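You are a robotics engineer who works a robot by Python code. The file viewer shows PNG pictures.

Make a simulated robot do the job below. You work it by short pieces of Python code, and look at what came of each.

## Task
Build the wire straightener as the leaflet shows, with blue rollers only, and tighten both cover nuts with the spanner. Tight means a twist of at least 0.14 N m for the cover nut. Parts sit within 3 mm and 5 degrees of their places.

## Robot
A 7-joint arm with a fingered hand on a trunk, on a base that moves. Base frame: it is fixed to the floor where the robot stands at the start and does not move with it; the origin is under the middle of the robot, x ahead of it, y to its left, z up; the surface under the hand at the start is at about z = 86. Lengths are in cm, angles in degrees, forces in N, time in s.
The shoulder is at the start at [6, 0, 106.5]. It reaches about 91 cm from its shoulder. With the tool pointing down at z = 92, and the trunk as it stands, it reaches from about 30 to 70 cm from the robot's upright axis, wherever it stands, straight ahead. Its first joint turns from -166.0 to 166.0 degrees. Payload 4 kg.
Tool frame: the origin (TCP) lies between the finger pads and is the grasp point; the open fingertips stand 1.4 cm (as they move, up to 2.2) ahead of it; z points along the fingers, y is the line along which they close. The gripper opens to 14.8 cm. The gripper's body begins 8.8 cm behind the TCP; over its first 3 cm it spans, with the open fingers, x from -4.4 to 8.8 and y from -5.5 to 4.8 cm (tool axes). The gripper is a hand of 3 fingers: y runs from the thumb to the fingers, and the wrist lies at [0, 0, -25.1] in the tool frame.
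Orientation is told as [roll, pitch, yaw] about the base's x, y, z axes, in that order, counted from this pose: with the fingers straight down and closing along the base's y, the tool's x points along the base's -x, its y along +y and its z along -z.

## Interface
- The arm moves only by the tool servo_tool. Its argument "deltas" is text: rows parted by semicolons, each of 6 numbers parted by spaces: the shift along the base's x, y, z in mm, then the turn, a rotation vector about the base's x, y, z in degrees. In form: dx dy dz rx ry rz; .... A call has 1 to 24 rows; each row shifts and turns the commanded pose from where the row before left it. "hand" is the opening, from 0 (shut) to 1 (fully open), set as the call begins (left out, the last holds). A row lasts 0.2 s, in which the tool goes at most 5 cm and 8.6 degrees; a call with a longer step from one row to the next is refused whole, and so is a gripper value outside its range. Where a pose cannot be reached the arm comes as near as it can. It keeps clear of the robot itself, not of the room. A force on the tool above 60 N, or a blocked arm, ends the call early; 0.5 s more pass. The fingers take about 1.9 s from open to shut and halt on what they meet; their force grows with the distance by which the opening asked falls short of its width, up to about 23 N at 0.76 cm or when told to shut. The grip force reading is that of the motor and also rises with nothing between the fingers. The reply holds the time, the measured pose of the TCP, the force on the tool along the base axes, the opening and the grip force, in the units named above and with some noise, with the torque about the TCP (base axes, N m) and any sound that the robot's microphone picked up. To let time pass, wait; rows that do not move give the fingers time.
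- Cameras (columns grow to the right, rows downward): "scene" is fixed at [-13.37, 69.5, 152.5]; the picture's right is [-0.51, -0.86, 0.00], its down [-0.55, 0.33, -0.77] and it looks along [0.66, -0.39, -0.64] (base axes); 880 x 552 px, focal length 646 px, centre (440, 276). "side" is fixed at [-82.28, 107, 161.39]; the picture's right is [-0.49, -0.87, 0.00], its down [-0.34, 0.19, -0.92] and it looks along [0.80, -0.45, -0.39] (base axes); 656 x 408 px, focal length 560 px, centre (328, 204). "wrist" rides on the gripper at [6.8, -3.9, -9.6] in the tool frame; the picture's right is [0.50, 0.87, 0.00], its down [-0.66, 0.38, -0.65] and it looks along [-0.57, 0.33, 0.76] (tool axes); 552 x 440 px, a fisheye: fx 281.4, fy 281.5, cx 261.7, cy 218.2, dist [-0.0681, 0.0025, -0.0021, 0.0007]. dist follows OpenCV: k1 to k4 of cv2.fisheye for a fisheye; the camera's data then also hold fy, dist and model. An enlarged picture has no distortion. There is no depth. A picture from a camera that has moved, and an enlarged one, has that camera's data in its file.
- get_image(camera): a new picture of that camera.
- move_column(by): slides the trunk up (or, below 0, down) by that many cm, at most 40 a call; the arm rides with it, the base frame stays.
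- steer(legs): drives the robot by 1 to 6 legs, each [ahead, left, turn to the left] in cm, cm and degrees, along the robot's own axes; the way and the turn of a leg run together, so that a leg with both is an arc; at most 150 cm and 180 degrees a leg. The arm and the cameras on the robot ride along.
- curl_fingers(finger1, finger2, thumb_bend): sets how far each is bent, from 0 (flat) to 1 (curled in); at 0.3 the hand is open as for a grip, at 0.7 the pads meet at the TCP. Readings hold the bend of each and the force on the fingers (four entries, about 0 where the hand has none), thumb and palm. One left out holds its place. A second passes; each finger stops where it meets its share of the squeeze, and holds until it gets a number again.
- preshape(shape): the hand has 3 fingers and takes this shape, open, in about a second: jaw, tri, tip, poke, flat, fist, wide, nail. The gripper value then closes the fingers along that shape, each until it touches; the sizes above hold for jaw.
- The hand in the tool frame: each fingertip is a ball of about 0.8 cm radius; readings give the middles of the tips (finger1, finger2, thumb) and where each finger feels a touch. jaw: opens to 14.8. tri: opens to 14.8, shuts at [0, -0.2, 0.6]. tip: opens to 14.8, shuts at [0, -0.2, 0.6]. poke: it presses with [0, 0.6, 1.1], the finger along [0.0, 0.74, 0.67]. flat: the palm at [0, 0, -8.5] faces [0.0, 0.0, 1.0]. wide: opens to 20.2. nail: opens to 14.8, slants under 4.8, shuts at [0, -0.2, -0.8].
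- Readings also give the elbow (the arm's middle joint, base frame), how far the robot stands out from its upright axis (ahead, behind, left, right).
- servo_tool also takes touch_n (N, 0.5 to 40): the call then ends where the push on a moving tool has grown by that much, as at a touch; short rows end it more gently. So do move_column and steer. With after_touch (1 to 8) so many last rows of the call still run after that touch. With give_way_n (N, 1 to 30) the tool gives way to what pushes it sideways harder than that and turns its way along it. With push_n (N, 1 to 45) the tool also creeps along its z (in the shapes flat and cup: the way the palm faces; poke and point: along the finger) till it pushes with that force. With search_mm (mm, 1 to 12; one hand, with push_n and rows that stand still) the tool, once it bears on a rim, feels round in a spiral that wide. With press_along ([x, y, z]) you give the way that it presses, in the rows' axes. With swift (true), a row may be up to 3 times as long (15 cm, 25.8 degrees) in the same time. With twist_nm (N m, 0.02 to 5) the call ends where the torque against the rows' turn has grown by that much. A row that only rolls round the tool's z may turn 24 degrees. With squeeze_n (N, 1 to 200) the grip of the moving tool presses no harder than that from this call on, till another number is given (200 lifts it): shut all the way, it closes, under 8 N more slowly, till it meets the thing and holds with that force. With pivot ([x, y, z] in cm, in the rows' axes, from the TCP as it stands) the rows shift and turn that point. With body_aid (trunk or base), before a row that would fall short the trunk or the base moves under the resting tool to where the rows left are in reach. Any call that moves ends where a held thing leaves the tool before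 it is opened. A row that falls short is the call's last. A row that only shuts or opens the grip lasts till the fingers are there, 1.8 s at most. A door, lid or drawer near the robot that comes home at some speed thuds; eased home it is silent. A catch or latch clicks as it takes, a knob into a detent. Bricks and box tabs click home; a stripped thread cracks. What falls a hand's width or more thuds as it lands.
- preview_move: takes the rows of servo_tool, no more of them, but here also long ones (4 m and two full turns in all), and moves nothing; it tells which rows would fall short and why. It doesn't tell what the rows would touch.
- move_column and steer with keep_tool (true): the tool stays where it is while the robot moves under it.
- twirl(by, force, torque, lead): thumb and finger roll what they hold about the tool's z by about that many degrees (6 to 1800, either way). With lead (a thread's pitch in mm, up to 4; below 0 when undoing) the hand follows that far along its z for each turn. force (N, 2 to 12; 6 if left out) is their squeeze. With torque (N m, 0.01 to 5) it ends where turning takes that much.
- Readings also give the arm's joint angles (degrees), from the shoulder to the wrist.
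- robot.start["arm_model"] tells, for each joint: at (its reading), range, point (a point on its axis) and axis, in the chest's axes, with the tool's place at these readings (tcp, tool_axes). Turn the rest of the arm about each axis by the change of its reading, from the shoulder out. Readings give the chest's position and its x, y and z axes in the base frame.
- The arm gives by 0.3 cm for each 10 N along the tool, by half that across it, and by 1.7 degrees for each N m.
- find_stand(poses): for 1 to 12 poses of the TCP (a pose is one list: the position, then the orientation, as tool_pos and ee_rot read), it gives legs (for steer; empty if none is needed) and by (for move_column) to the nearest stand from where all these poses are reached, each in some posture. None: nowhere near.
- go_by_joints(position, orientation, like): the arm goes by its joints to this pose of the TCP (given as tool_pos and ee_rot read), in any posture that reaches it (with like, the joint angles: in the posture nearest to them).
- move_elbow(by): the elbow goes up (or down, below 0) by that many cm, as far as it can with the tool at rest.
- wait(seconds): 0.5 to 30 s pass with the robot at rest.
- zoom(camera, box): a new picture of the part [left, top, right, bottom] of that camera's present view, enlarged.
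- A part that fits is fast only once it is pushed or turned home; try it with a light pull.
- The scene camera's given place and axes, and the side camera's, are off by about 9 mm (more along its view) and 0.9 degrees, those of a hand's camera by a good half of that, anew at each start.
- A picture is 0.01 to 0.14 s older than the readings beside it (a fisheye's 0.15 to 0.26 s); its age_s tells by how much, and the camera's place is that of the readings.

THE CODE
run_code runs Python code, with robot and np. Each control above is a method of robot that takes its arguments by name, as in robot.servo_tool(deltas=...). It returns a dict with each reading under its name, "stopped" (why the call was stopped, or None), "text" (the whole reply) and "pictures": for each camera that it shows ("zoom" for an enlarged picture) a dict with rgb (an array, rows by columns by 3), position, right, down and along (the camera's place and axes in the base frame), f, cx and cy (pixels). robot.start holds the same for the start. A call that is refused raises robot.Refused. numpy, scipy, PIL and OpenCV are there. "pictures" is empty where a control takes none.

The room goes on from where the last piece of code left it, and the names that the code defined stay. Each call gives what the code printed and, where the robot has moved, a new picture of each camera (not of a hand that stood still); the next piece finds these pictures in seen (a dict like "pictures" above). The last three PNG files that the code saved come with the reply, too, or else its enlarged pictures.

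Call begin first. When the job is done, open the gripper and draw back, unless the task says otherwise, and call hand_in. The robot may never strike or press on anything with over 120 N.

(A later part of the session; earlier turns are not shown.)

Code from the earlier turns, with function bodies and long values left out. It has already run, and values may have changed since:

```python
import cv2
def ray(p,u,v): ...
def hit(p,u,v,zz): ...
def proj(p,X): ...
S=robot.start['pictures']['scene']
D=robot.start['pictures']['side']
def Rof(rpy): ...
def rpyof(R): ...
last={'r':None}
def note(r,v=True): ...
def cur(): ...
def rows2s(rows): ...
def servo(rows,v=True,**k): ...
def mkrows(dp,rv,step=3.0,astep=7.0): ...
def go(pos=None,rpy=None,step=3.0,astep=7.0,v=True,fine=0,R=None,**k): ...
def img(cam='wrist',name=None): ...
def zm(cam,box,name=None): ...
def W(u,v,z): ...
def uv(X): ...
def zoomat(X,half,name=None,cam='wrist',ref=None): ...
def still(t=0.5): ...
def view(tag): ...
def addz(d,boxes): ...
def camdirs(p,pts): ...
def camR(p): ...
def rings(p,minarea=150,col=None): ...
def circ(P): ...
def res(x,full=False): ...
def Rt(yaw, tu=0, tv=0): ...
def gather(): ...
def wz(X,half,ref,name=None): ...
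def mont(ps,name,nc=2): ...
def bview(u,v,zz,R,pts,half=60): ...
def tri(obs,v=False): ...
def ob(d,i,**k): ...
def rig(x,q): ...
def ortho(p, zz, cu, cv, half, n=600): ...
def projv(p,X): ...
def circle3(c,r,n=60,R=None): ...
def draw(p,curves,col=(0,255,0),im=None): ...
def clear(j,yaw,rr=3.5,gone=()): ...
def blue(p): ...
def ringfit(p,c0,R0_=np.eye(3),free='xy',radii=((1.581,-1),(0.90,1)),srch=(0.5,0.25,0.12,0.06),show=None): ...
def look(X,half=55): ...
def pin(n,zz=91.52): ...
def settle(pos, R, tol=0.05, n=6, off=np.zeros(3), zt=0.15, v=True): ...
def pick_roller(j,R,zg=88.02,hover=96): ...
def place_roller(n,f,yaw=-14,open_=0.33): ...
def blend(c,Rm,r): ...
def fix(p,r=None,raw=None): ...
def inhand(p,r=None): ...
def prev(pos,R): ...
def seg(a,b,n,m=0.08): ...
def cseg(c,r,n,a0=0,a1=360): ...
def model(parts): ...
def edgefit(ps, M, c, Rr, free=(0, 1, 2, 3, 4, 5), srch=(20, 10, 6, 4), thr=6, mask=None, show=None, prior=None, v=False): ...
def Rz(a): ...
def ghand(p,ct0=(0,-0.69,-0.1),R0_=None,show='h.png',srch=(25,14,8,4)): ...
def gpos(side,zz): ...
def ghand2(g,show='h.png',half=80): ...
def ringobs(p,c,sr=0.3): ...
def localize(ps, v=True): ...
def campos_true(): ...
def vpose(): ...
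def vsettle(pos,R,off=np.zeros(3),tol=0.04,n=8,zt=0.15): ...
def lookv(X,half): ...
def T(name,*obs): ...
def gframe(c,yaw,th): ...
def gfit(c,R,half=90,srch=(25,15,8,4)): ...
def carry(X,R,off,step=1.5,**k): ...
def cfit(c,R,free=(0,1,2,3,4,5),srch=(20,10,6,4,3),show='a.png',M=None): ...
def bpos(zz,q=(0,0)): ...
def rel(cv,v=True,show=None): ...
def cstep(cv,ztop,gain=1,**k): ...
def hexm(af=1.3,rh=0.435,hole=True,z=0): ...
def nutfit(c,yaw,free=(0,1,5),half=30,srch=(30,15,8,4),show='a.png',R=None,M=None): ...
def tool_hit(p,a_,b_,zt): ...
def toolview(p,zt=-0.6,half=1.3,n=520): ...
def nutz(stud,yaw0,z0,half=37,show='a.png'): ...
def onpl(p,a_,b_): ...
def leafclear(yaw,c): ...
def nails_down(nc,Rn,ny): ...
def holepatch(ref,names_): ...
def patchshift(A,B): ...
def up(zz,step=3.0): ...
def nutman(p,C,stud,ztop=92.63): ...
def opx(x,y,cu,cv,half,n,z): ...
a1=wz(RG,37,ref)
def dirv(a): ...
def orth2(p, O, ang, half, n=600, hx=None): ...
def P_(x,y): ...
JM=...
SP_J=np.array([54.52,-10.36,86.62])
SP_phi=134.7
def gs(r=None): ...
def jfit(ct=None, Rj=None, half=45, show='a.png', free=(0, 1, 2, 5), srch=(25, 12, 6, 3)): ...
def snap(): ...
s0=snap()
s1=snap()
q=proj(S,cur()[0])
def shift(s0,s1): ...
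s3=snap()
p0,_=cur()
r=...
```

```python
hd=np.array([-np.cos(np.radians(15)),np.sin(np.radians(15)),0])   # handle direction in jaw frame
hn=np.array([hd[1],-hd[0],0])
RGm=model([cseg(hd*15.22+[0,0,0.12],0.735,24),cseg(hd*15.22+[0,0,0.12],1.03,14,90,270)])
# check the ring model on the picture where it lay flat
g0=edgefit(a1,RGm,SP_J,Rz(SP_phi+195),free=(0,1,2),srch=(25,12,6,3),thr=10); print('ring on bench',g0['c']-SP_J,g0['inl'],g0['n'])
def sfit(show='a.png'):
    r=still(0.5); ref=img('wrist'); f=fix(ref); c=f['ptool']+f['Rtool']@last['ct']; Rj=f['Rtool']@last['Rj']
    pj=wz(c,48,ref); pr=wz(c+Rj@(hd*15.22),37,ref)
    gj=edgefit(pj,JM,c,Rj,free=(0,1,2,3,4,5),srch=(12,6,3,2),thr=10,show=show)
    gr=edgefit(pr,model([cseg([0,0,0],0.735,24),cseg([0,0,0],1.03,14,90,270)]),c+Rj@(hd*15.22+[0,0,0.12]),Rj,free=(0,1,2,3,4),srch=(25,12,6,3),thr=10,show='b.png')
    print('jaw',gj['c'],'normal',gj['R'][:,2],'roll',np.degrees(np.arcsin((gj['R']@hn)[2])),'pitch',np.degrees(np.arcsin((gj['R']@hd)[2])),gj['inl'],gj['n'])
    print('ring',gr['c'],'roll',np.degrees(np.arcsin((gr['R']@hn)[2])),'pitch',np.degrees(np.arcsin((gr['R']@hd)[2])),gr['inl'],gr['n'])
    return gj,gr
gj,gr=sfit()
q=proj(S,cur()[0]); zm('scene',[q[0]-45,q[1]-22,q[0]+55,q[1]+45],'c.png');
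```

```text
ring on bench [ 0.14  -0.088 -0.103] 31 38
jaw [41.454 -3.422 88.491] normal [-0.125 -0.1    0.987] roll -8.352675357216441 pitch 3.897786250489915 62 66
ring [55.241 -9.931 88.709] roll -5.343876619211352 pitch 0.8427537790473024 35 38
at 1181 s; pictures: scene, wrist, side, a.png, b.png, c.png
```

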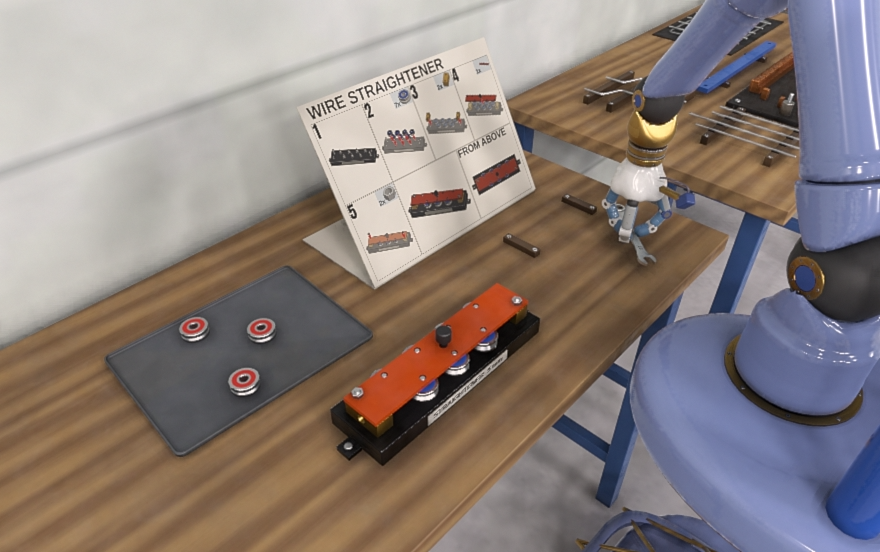

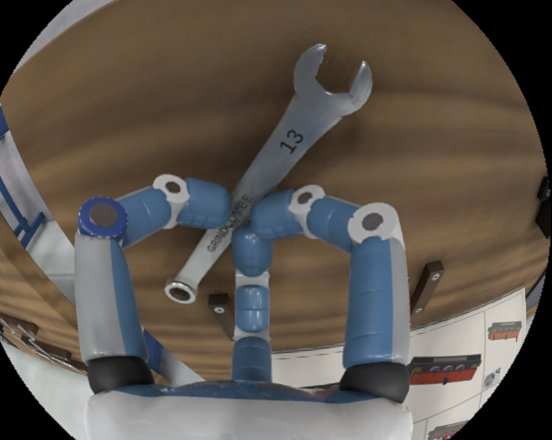

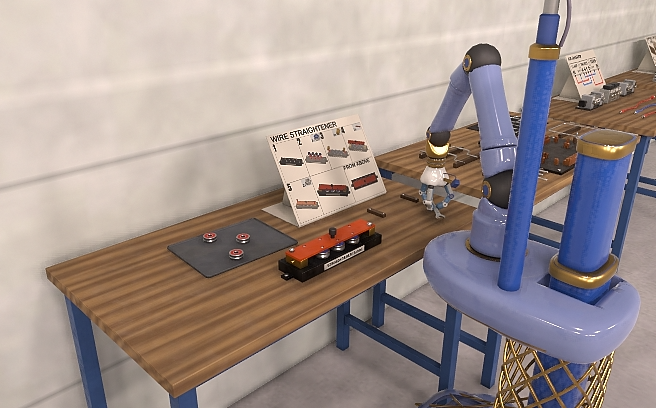

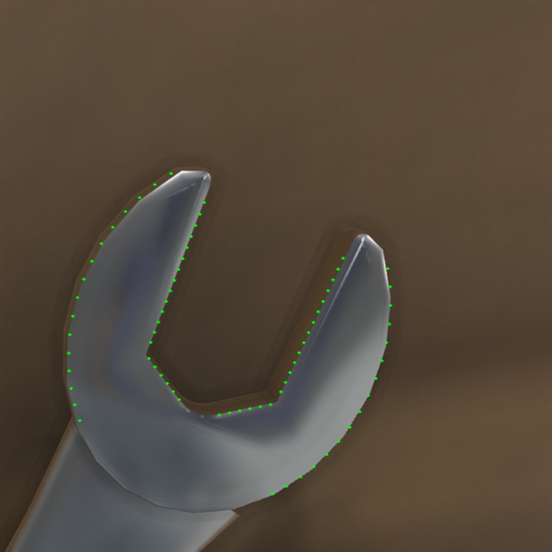

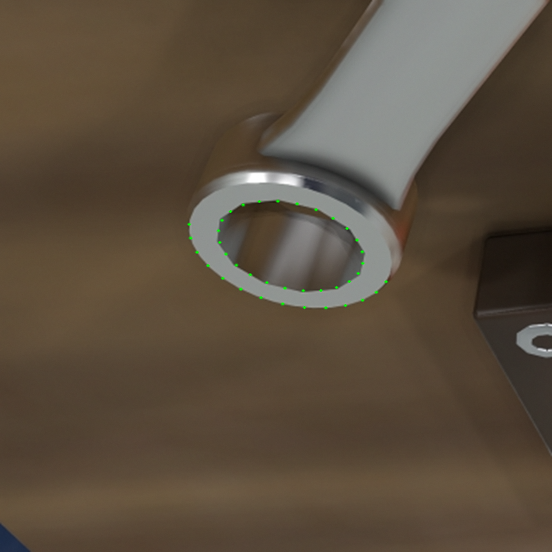

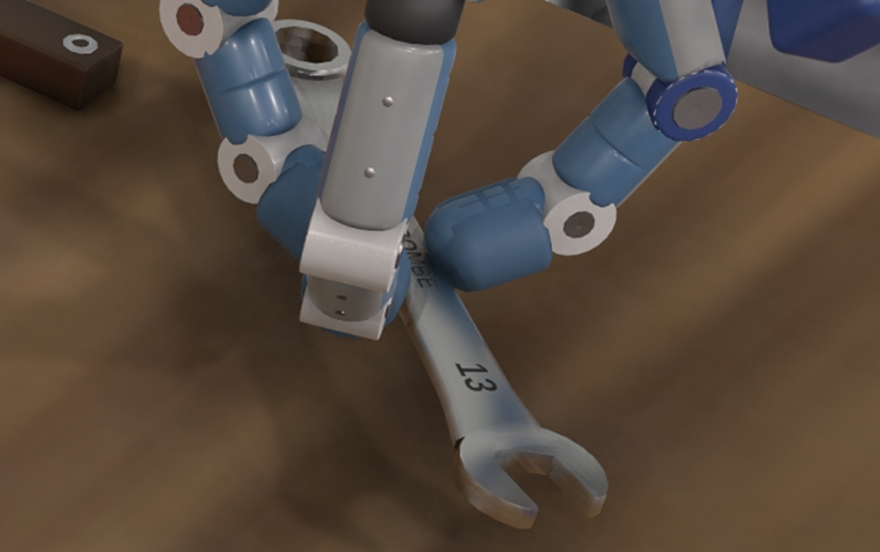

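```python
p0,_=cur()
go(np.r_[p0[:2],89.3],step=0.5,v=False)
r=go(np.r_[p0[:2],89.3],R=Rt(-74.5),astep=4)
r=go(W(54.5,-14.3,89.3),step=1.0); gs()
r=still(0.5); ref=img('wrist')
pl=wz(W(57.5,-5.3,87.2),70,ref); pr_=wz(W(57.5,-23,87.2),70,ref)
mont([ortho(pl,87.2,57.5,-5.5,5,600),ortho(pr_,87.2,57.5,-23,5,600)],'a.png',2)
```

```text
t 1185.4 pos [48.62, -5.92, 89.51] rot [0.1, 0.1, -74.5] F [0.6, 0.5, -0.6] T [-0.02, -0.02, 0.0] gap 0.88 gf 5.2 
t 1188.0 pos [56.58, 0.83, 89.19] rot [0.0, 0.1, -74.4] F [0.2, 0.4, -1.4] T [-0.02, 0.01, 0.02] gap 0.88 gf 4.7 
  ff [6.6, 7.2, 0.0, 0.0, 9.0, 0.0] touch [[0.3, 0.22, -0.3], [-0.33, 0.06, -0.28], [0.1, -1.59, -0.04]] tips [[0.63, 0.52, -0.78], [-0.75, 0.34, -0.78], [0.02, -1.86, -0.83]] gap 0.88
at 1189 s; pictures: scene, wrist, side, a.png
```

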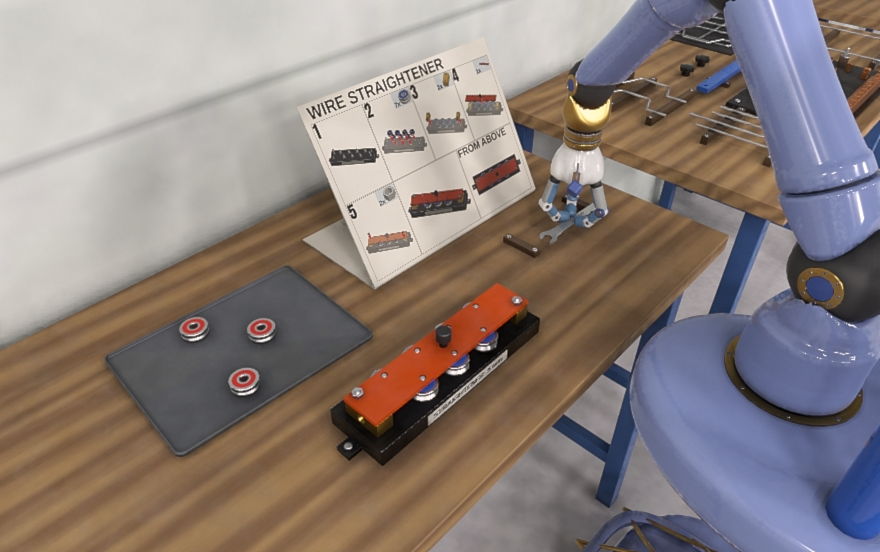

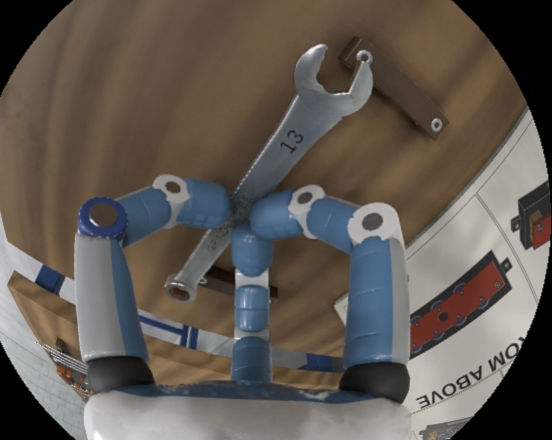

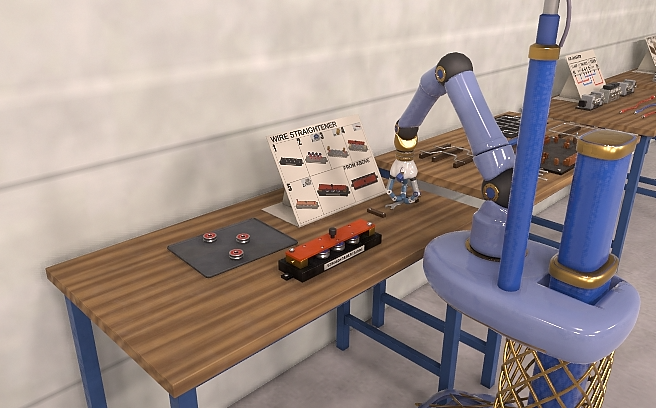

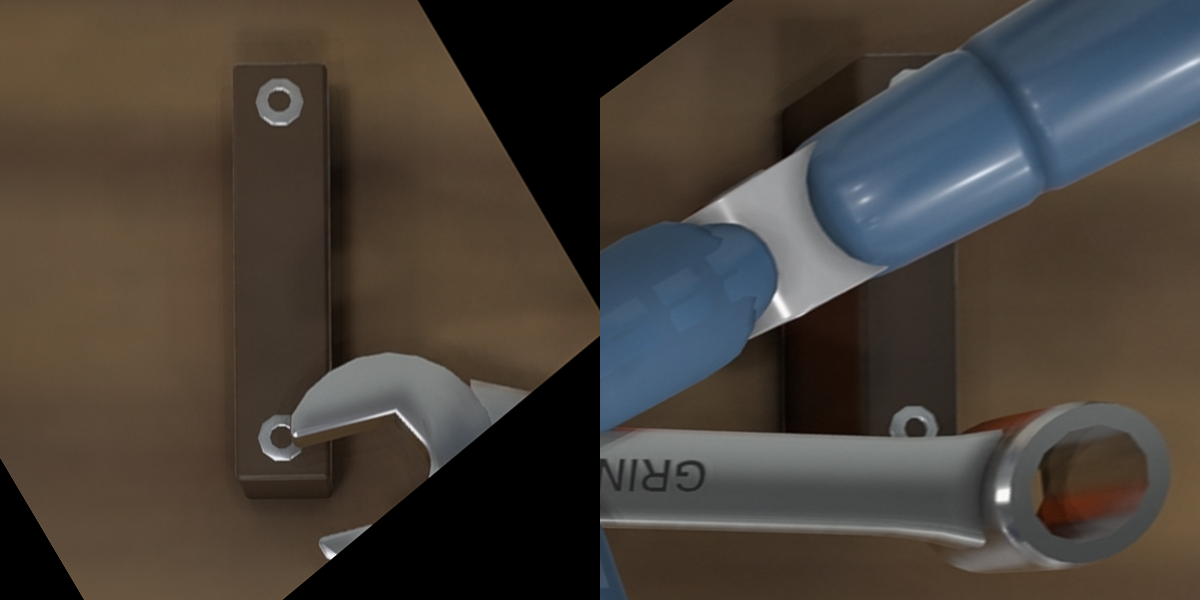

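```python
last['ct']=np.array([7.55,-0.9,-0.45])
Rs=Rt(-74.5)
carry(W(57.0,-6.45,88.5),Rs,last['ct'],step=0.6)
settle(W(57.0,-6.45,88.25),Rs,off=last['ct'],tol=0.06)
r=still(0.5); ref=img('wrist')
pl=wz(W(57,-6,87.5),60,ref); pr_=wz(W(57,-22,87.5),40,ref)
mont([ortho(pl,87.2,57,-6,3,600),ortho(pr_,87.2,57,-22.4,3,600)],'a.png',2)
q=proj(S,W(57,-14.3,87.5)); zm('scene',[q[0]-60,q[1]-30,q[0]+60,q[1]+45],'b.png')
q=proj(D,W(57,-14.3,87.5)); zm('side',[q[0]-45,q[1]-25,q[0]+45,q[1]+31],'c.png'); gs()
```

```text
t 1190.2 pos [59.32, 2.13, 87.97] rot [0.3, -0.2, -74.9] F [0.3, -0.5, -1.5] T [-0.04, -0.03, 0.05] gap 0.88 gf 4.3 
settled err [-0.013 -0.012 -0.015] rot [-0.1, 0.1, -74.4] n 2
  ff [6.5, 7.4, 0.0, 0.0, 8.7, 0.0] touch [[0.11, 0.17, -0.29], [-0.29, 0.13, -0.24], [-0.06, -1.54, -0.07]] tips [[0.66, 0.59, -0.77], [-0.75, 0.34, -0.78], [0.04, -1.87, -0.74]] gap 0.88
at 1192 s; pictures: scene, wrist, side, a.png, b.png, c.png
```

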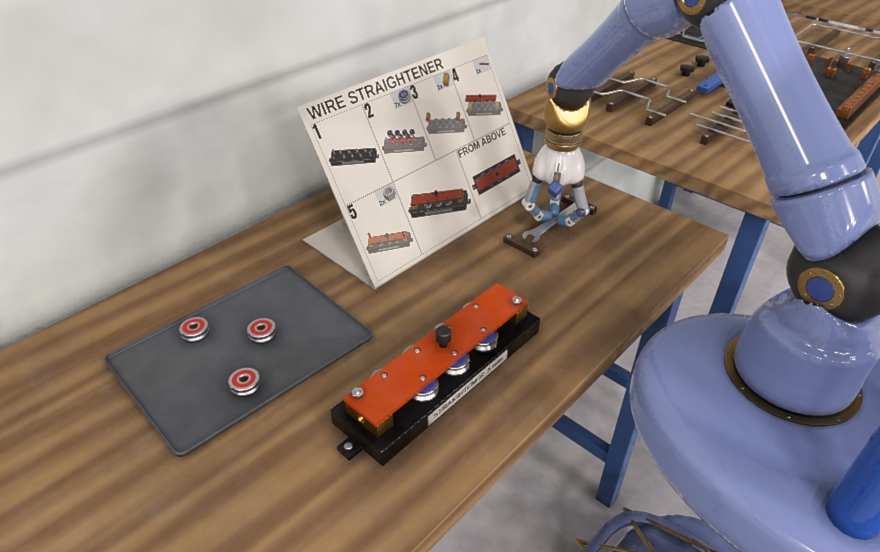

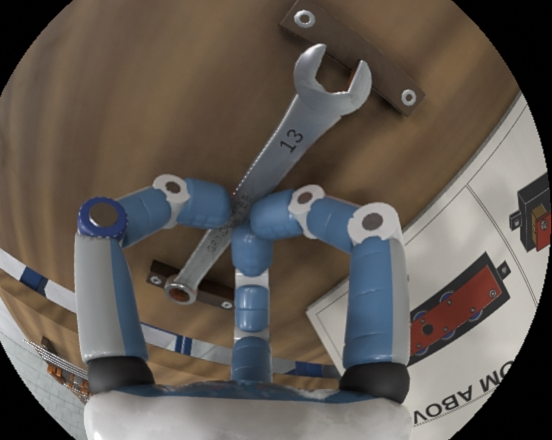

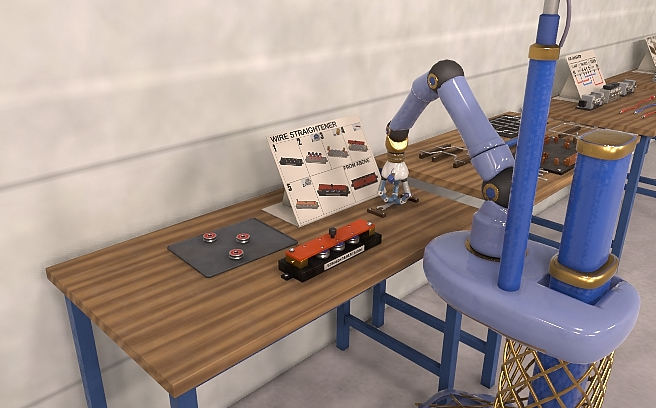

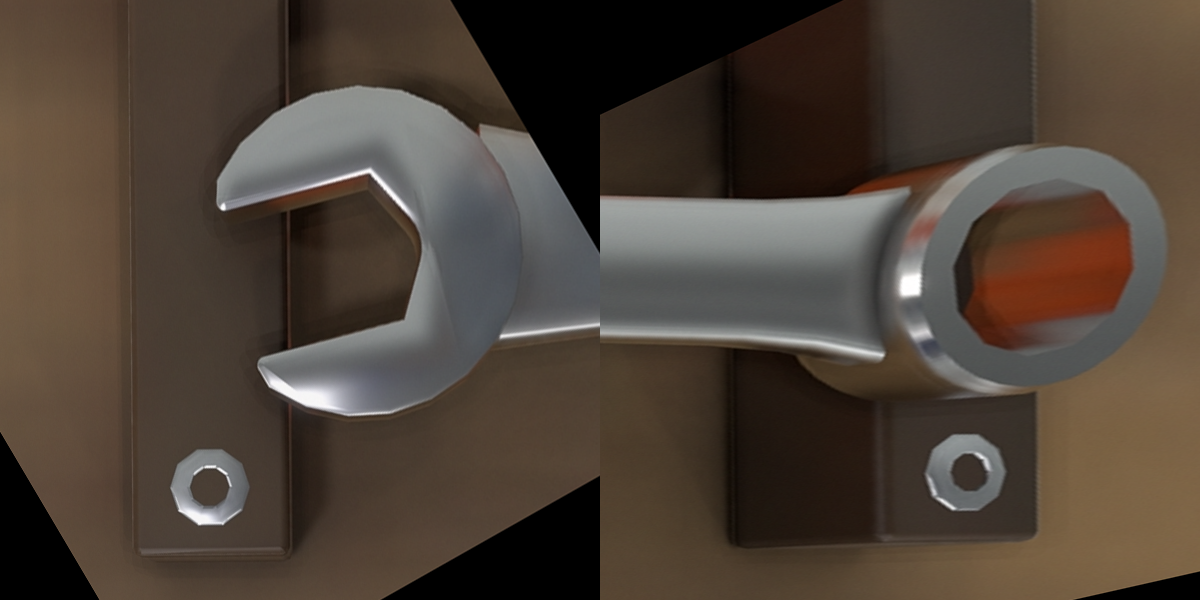

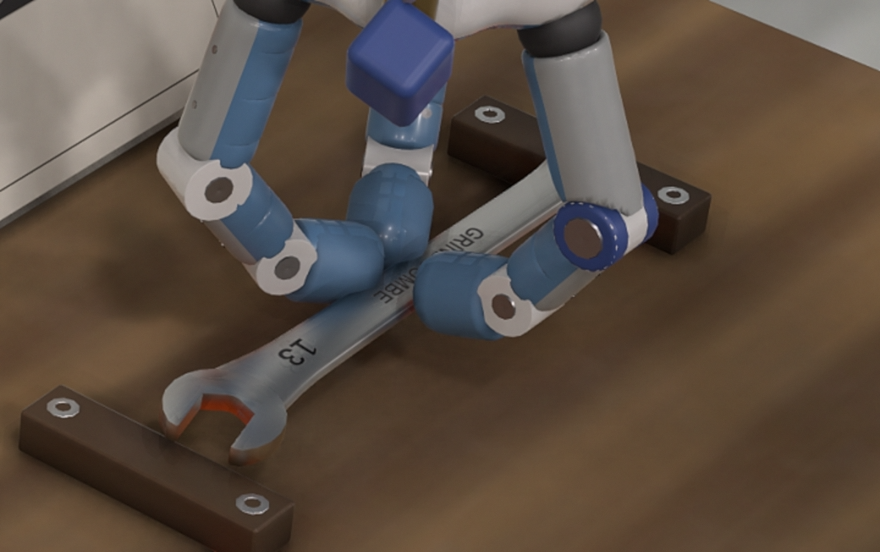

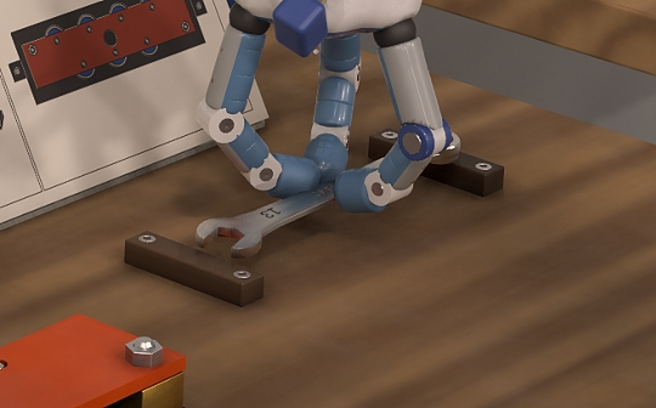

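```python
settle(W(57.0,-6.27,88.1),Rs,off=last['ct'],tol=0.05)
r=servo([[0,0,-0.6,0,0,0]]*12,touch_n=1.2); gs()
r=still(1); print(r['mean force'],r['tool_pos'])
ref=img('wrist')
pl=wz(W(57,-6,87.5),60,ref); pr_=wz(W(57,-22,87.5),40,ref)
mont([ortho(pl,87.2,57,-6,3,600),ortho(pr_,87.2,57,-22.4,3,600)],'a.png',2)
```

```text
settled err [-0.101  0.001 -0.035] rot [-0.1, 0.1, -74.4] n 5
t 1197.3 pos [59.55, 2.09, 87.55] rot [-0.1, 0.2, -74.4] F [-0.5, -0.9, -0.2] T [0.01, -0.01, 0.01] gap 0.88 gf 4.7 STOP:stopped in row 7: the force on the tool changed by as much as was asked; the commanded pose now lies on the row's line, as far along as the tool got
  ff [6.6, 8.1, 0.1, 0.1, 10.0, 0.0] touch [[0.23, 0.25, -0.33], [-0.25, 0.15, -0.29], [-0.18, -1.49, -0.11]] tips [[0.66, 0.59, -0.77], [-0.75, 0.34, -0.78], [0.01, -1.93, -0.83]] gap 0.88
[-0.08, 0.21, -0.6] [59.55, 2.09, 87.55]
at 1198 s; pictures: scene, wrist, side, a.png
```

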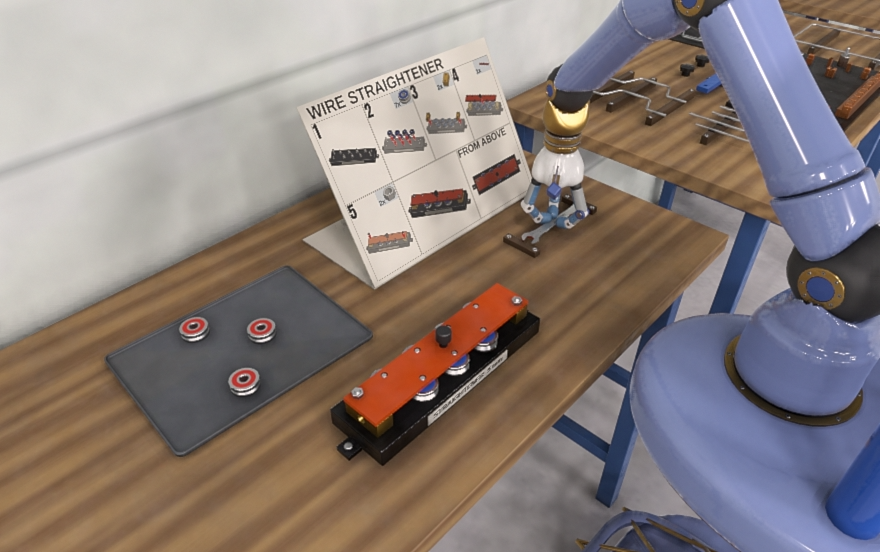

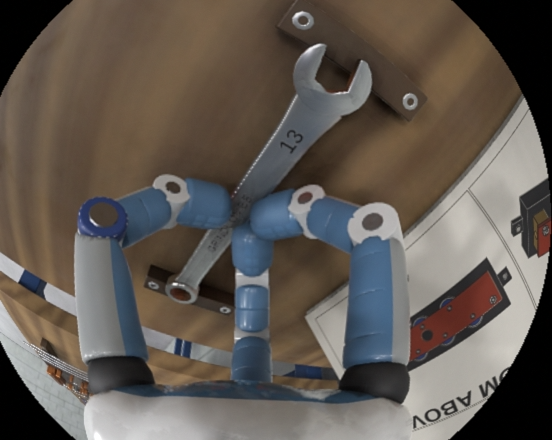

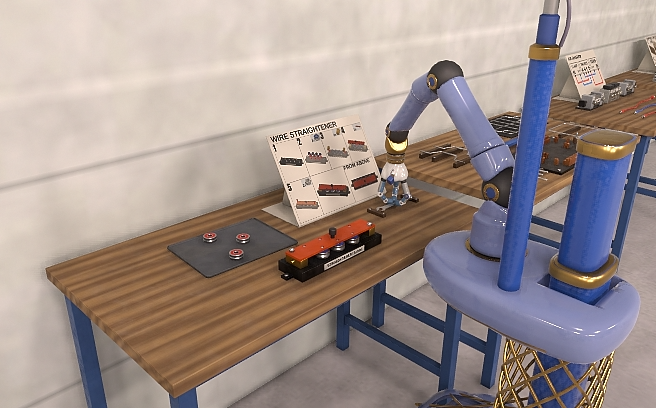

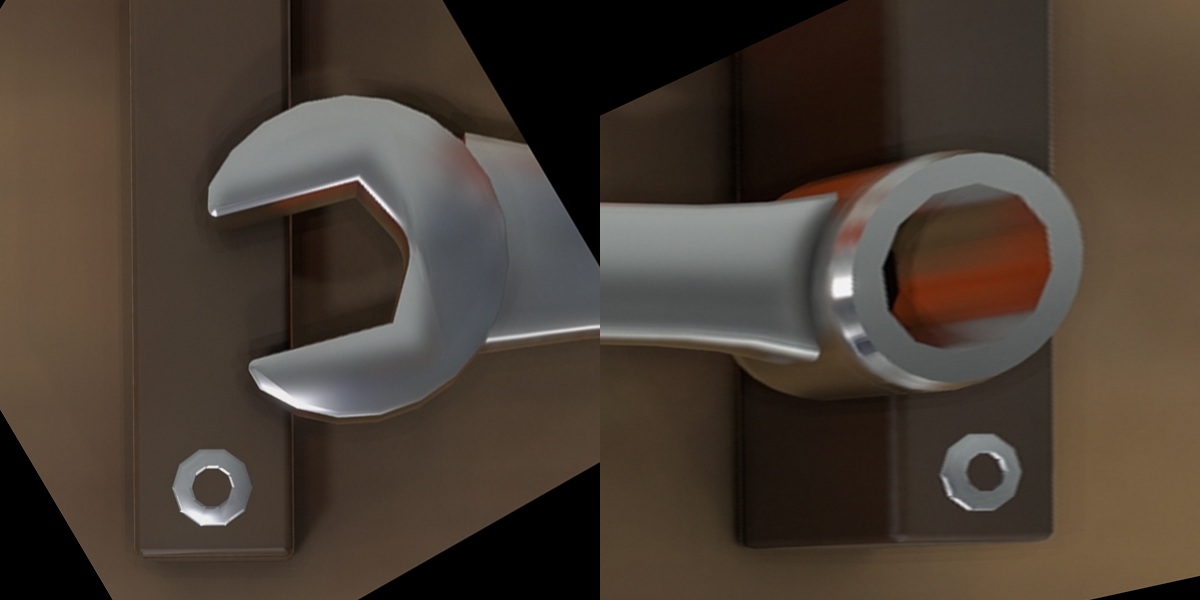

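```python
r=servo([[0,0,-0.7,0,0,0]]*3+[[0]*6]*3); gs()
r=servo([[0]*6]*4,hand=0.13); gs()
r=servo([[0]*6]*4,hand=0.24); gs()
r=still(0.5); print(r['mean force']); ref=img('wrist')
pl=wz(W(57,-6,87.5),60,ref); pr_=wz(W(57,-22,87.5),40,ref)
mont([ortho(pl,87.2,57,-6,3,600),ortho(pr_,87.2,57,-22.4,3,600)],'c.png',2)
gj,gr=sfit()
```

```text
t 1199.6 pos [59.47, 2.15, 87.36] rot [-0.2, 0.1, -74.4] F [-0.14, -0.01, 2.53] T [-0.01, 0.02, 0.02] gap 0.9 gf 5.1 
  ff [7.0, 8.8, 0.0, 0.1, 11.1, 0.1] touch [[0.31, 0.32, -0.34], [-0.27, 0.17, -0.27], [-0.22, -1.44, -0.25]] tips [[0.66, 0.59, -0.77], [-0.75, 0.34, -0.78], [0.01, -1.93, -0.83]] gap 0.9
t 1201.0 pos [59.61, 2.07, 87.2] rot [-0.1, 0.1, -74.4] F [-0.57, -0.12, 1.41] T [0.02, -0.03, -0.01] gap 1.91 gf 0.1 
  ff [0.2, 0.1, 0.0, 0.0, 1.3, 0.1] touch [None, None, [-0.01, -1.17, -0.45]] tips [[1.59, 0.92, -0.8], [-1.63, 0.97, -0.78], [-0.06, -1.73, -0.77]] gap 1.91
t 1202.6 pos [59.63, 2.08, 87.16] rot [-0.1, 0.1, -74.4] F [0.02, 0.15, 0.45] T [-0.01, 0.0, -0.03] gap 3.53 gf 0.1 
  ff [0.0, 0.0, 0.0, 0.0, 0.0, 0.1] touch None tips [[2.19, 1.29, -0.81], [-2.2, 1.33, -0.83], [0.0, -2.67, -0.81]] gap 3.53
[-0.28, -0.25, 0.13]
jaw [56.111  9.15  89.553] normal [0.125 0.344 0.931] roll 10.302471197691732 pitch 18.63747444327054 23 24
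ring [60.458 -4.727 88.363] roll -1.878818550696641 pitch 0.7064728935593844 14 15
at 1204 s; pictures: scene, wrist, side, c.png, a.png, b.png
```

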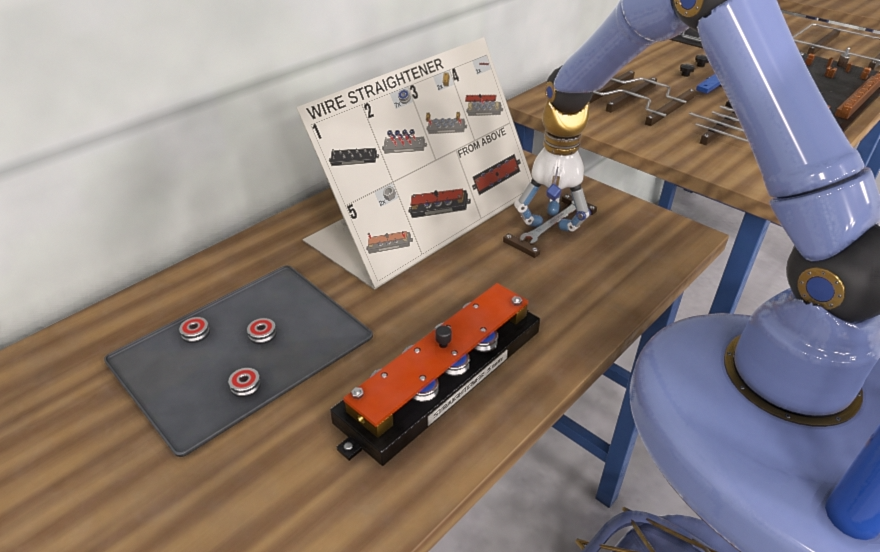

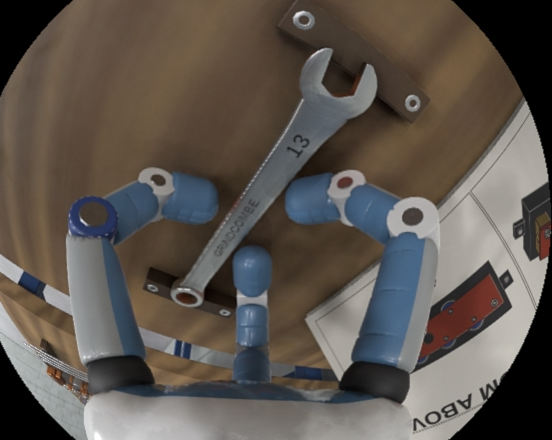

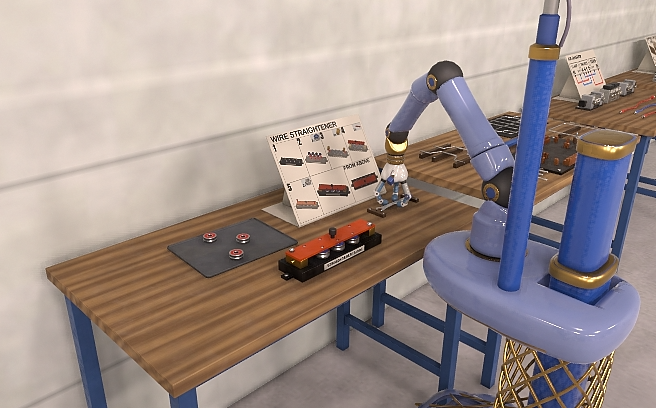

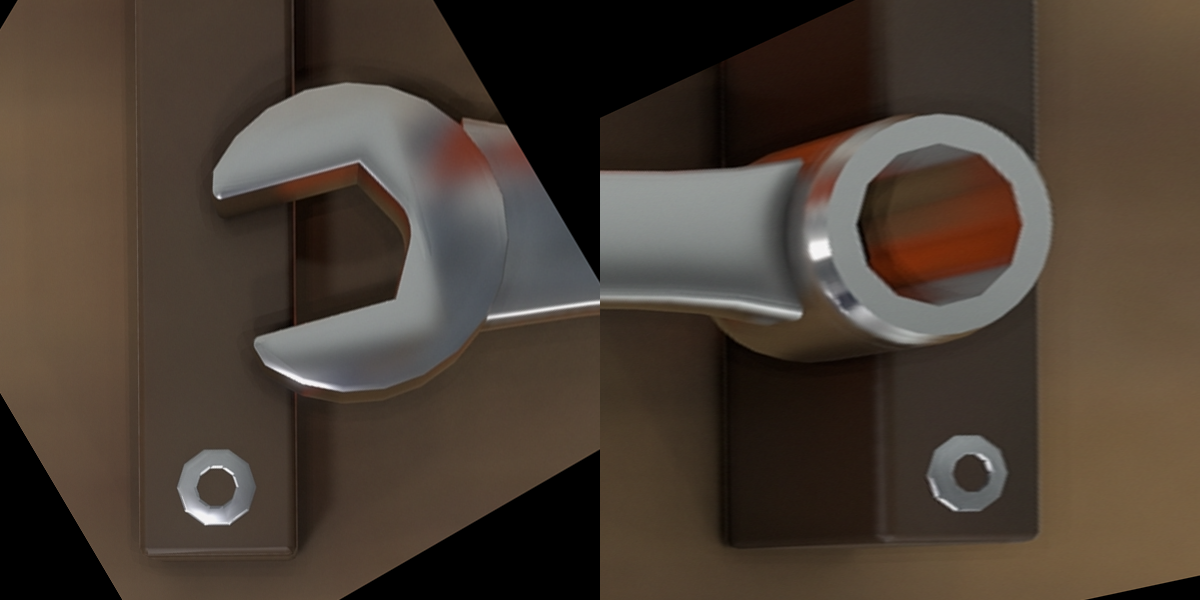

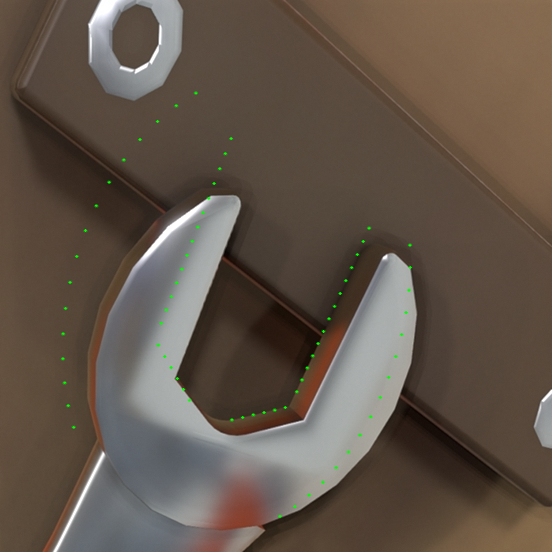

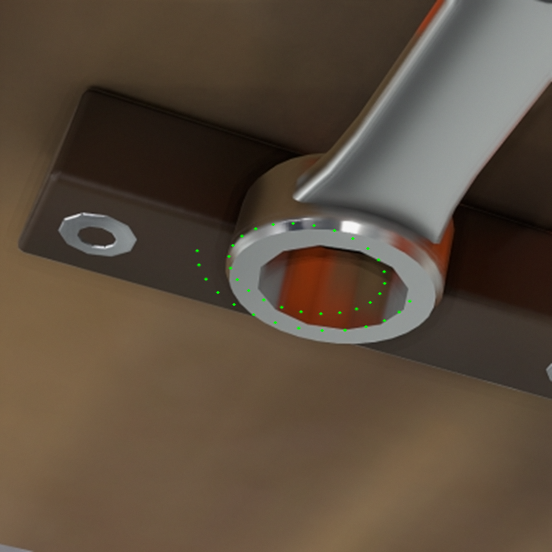

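```python
p0,Rc=cur()
g=jfit(Rc.T@(W(57.3,-6.3,87.8)-p0),Rc.T@Rz(-74.5+195),half=52)
phi=g['yaw']-195; print('phi',phi,uv(g['c']))
J0=g['c'].copy(); G2=J0+7.45*dirv(phi)
r=servo([[0]*6]*2,hand=0.3,v=False)
tp=G2+1.0*dirv(phi+90)
settle(np.r_[tp[:2],86.74],Rt(phi),tol=0.06,zt=0.05)
r=still(0.5); print(r['mean force']); gs()
q=proj(S,cur()[0]+[0,0,1]); zm('scene',[q[0]-30,q[1]-12,q[0]+30,q[1]+26],'b.png');
```

```text
jaw [57.043  9.156 87.727] yaw 120.6 ct [ 7.497 -0.584 -0.535] inl 59 63
phi -74.42228536652969 [57.415 -6.421 87.727]
settled err [ 0.006 -0.012  0.04 ] rot [-0.1, 0.1, -74.4] n 3
[0.25, 0.01, -0.37]
  ff [0.0, 0.1, 0.0, 0.1, 0.0, 0.1] touch None tips [[2.62, 1.49, -0.83], [-2.66, 1.54, -0.75], [-0.08, -2.89, -0.83]] gap 4.63
at 1208 s; pictures: scene, wrist, side, a.png, b.png
```

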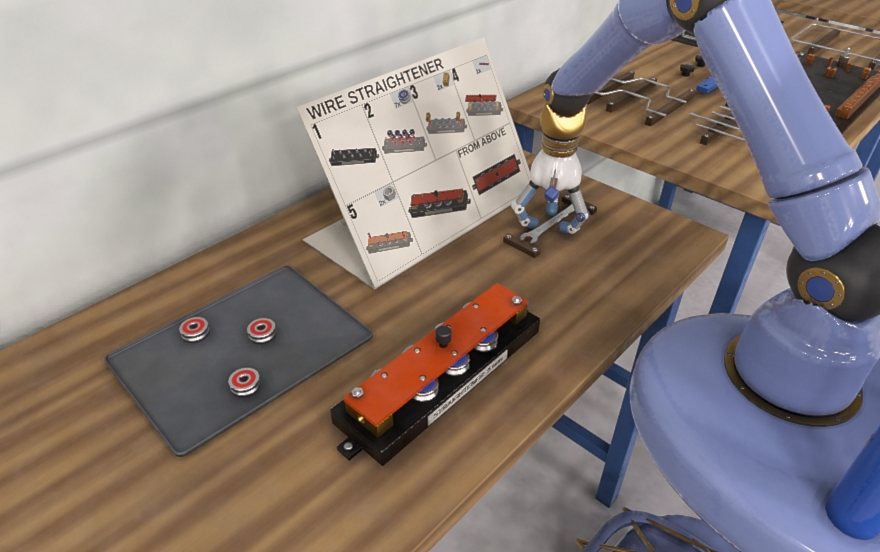

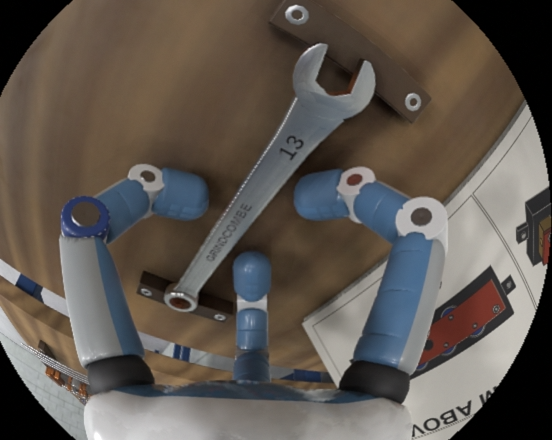

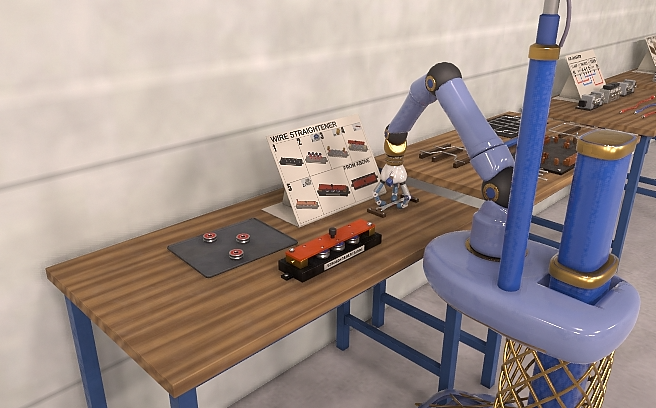

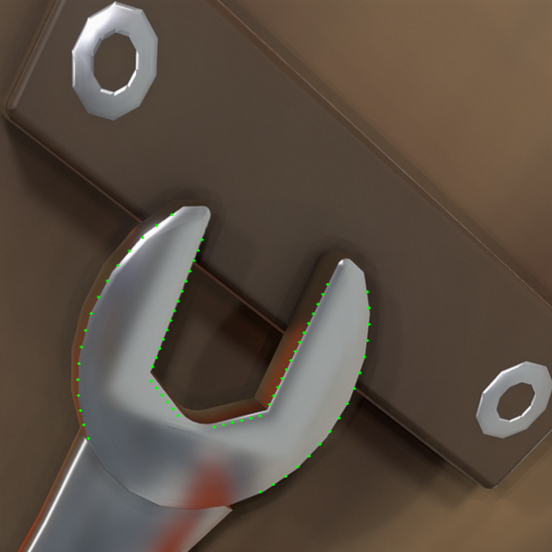

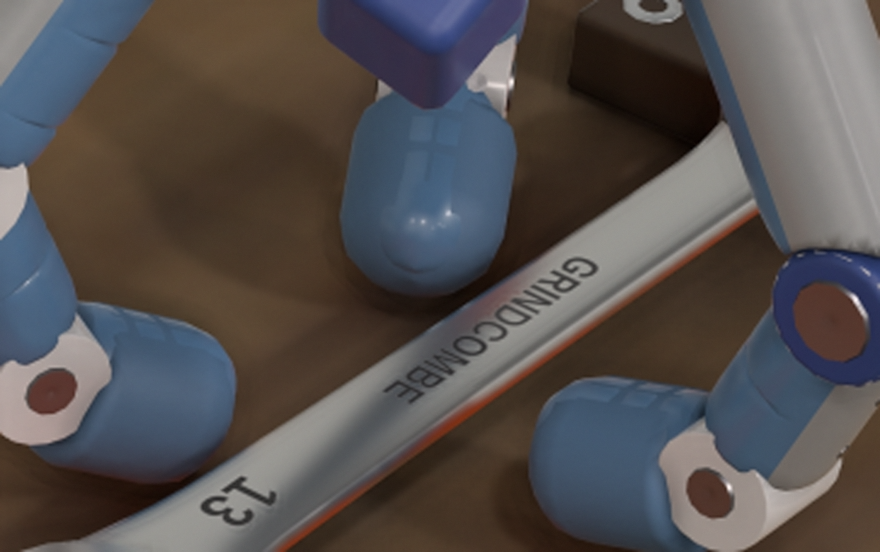

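```python
r=servo([[0]*6]*12,hand=0,squeeze_n=7); gs()
r=servo([[0]*6]*5); gs()
g=jfit(np.array([7.5,-1.0,-1.05]),None,half=55)
q=proj(S,cur()[0]+[0,0,1]); zm('scene',[q[0]-30,q[1]-12,q[0]+30,q[1]+26],'b.png');
zm('wrist',[200,180,290,270],'c.png');
```

```text
t 1211.4 pos [59.99, 2.26, 86.69] rot [-0.1, 0.1, -74.4] F [-0.02, 0.15, -0.02] T [0.02, 0.04, -0.01] gap 1.16 gf 7.1 
  ff [6.2, 3.4, 0.0, 0.0, 7.3, 0.0] touch [[0.38, 0.02, -0.81], [-0.54, 0.11, -0.97], [0.03, -1.39, -0.7]] tips [[0.5, 0.47, -0.79], [-0.82, 0.49, -0.99], [0.09, -2.0, -0.81]] gap 1.16
t 1212.5 pos [59.99, 2.25, 86.69] rot [-0.1, 0.1, -74.4] F [0.07, 0.25, -0.07] T [0.0, 0.0, 0.0] gap 1.15 gf 7.2 
  ff [7.3, 3.6, 0.0, 0.0, 9.0, 0.1] touch [[0.54, -0.02, -0.86], [-0.65, 0.1, -0.97], [0.01, -1.42, -0.82]] tips [[0.51, 0.55, -1.01], [-0.82, 0.51, -0.89], [0.09, -2.0, -0.81]] gap 1.15
jaw [57.034  9.134 87.96 ] yaw 121.0 ct [ 7.447 -0.944 -1.24 ] inl 53 67
at 1213 s; pictures: scene, wrist, side, a.png, b.png, c.png
```

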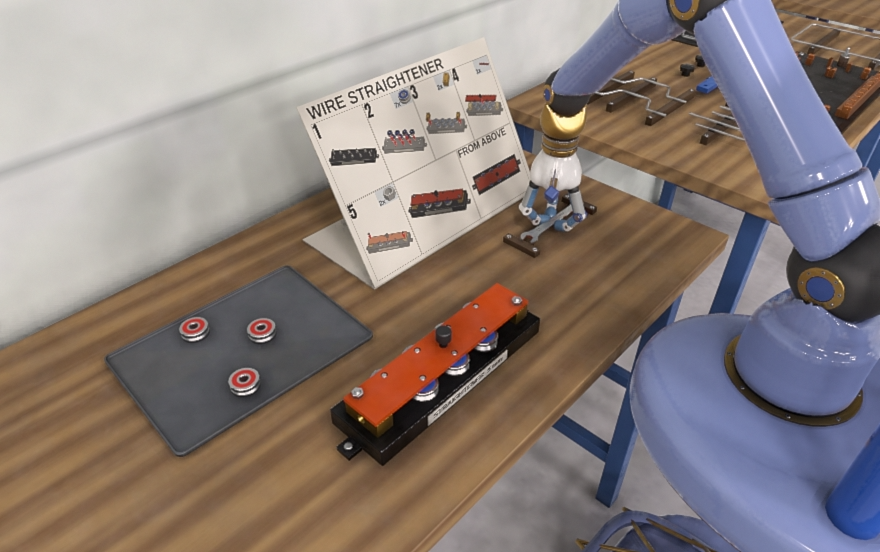

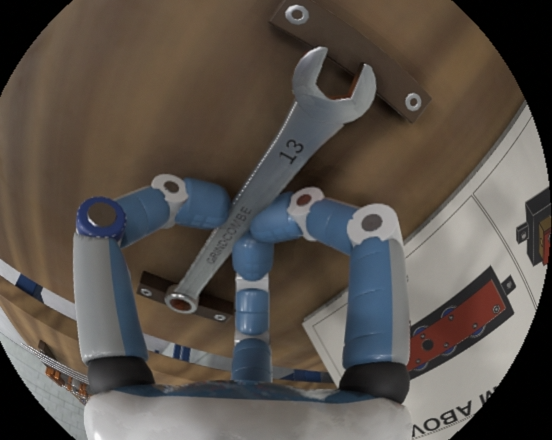

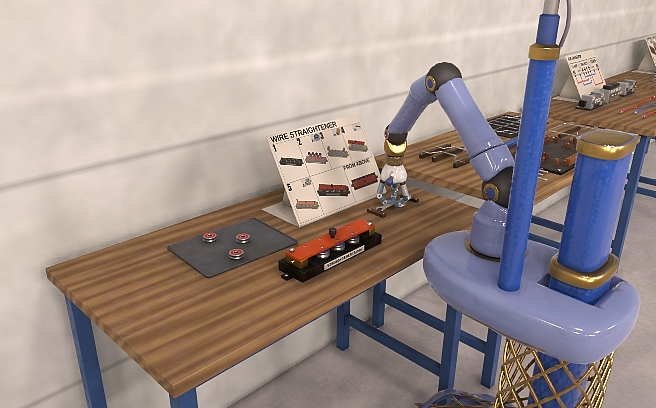

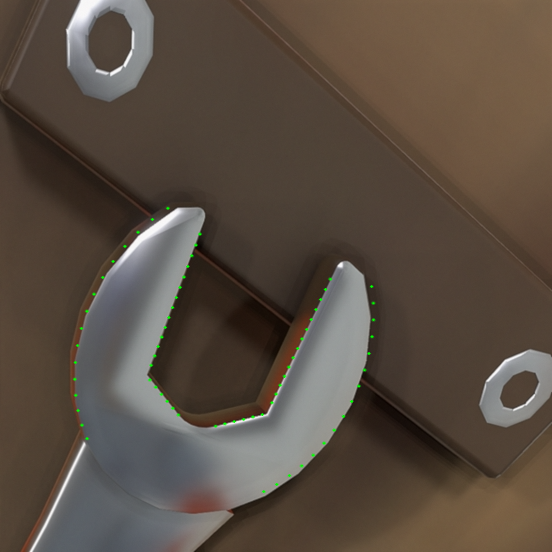

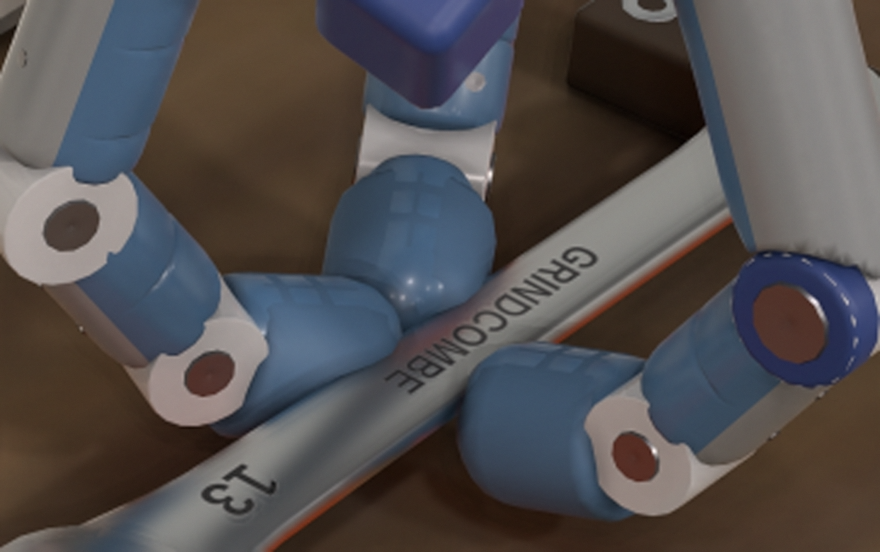

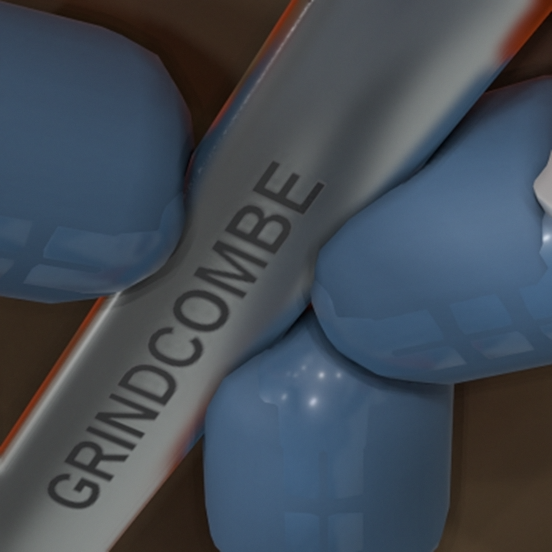

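```python
r=servo([[0,0,2,0,0,0]]*5+[[0]*6]*2,hand=0,squeeze_n=9); gs()
s0=snap(); r=still(10); print(r['mean force']); gs(); s1=snap(); print(shift(s0,s1))
g=jfit(half=55)
gj,gr=sfit()
```

```text
t 1214.6 pos [59.86, 2.25, 87.63] rot [-0.1, 0.1, -74.4] F [-0.2, -0.32, -0.79] T [0.01, -0.02, -0.01] gap 1.14 gf 8.9 
  ff [8.8, 4.6, 0.0, 0.1, 10.7, 0.1] touch [[0.43, -0.06, -0.86], [-0.64, 0.1, -0.92], [0.0, -1.44, -0.78]] tips [[0.51, 0.55, -1.01], [-0.78, 0.44, -1.05], [0.09, -2.0, -0.81]] gap 1.14
[-0.04, -0.01, -0.82]
  ff [8.6, 4.5, 0.0, 0.1, 11.2, 0.0] touch [[0.51, -0.01, -0.76], [-0.66, -0.03, -0.85], [-0.02, -1.41, -0.76]] tips [[0.52, 0.53, -0.72], [-0.88, 0.46, -0.9], [0.09, -2.0, -0.81]] gap 1.12
[array([-7.4,  2.4]), array([-0.1, -4. ]), array([-2.8, -2.1])]
jaw [56.914  9.168 88.902] yaw 121.2 ct [ 7.444 -0.977 -1.22 ] inl 52 67
jaw [56.959  9.159 88.763] normal [-0.075  0.035  0.997] roll -3.635360333826122 pitch 3.0720642693417775 58 67
ring [61.196 -5.52  88.909] roll -2.0331093509243985 pitch 0.612048773374574 34 38
at 1226 s; pictures: scene, wrist, side, a.png, b.png
```

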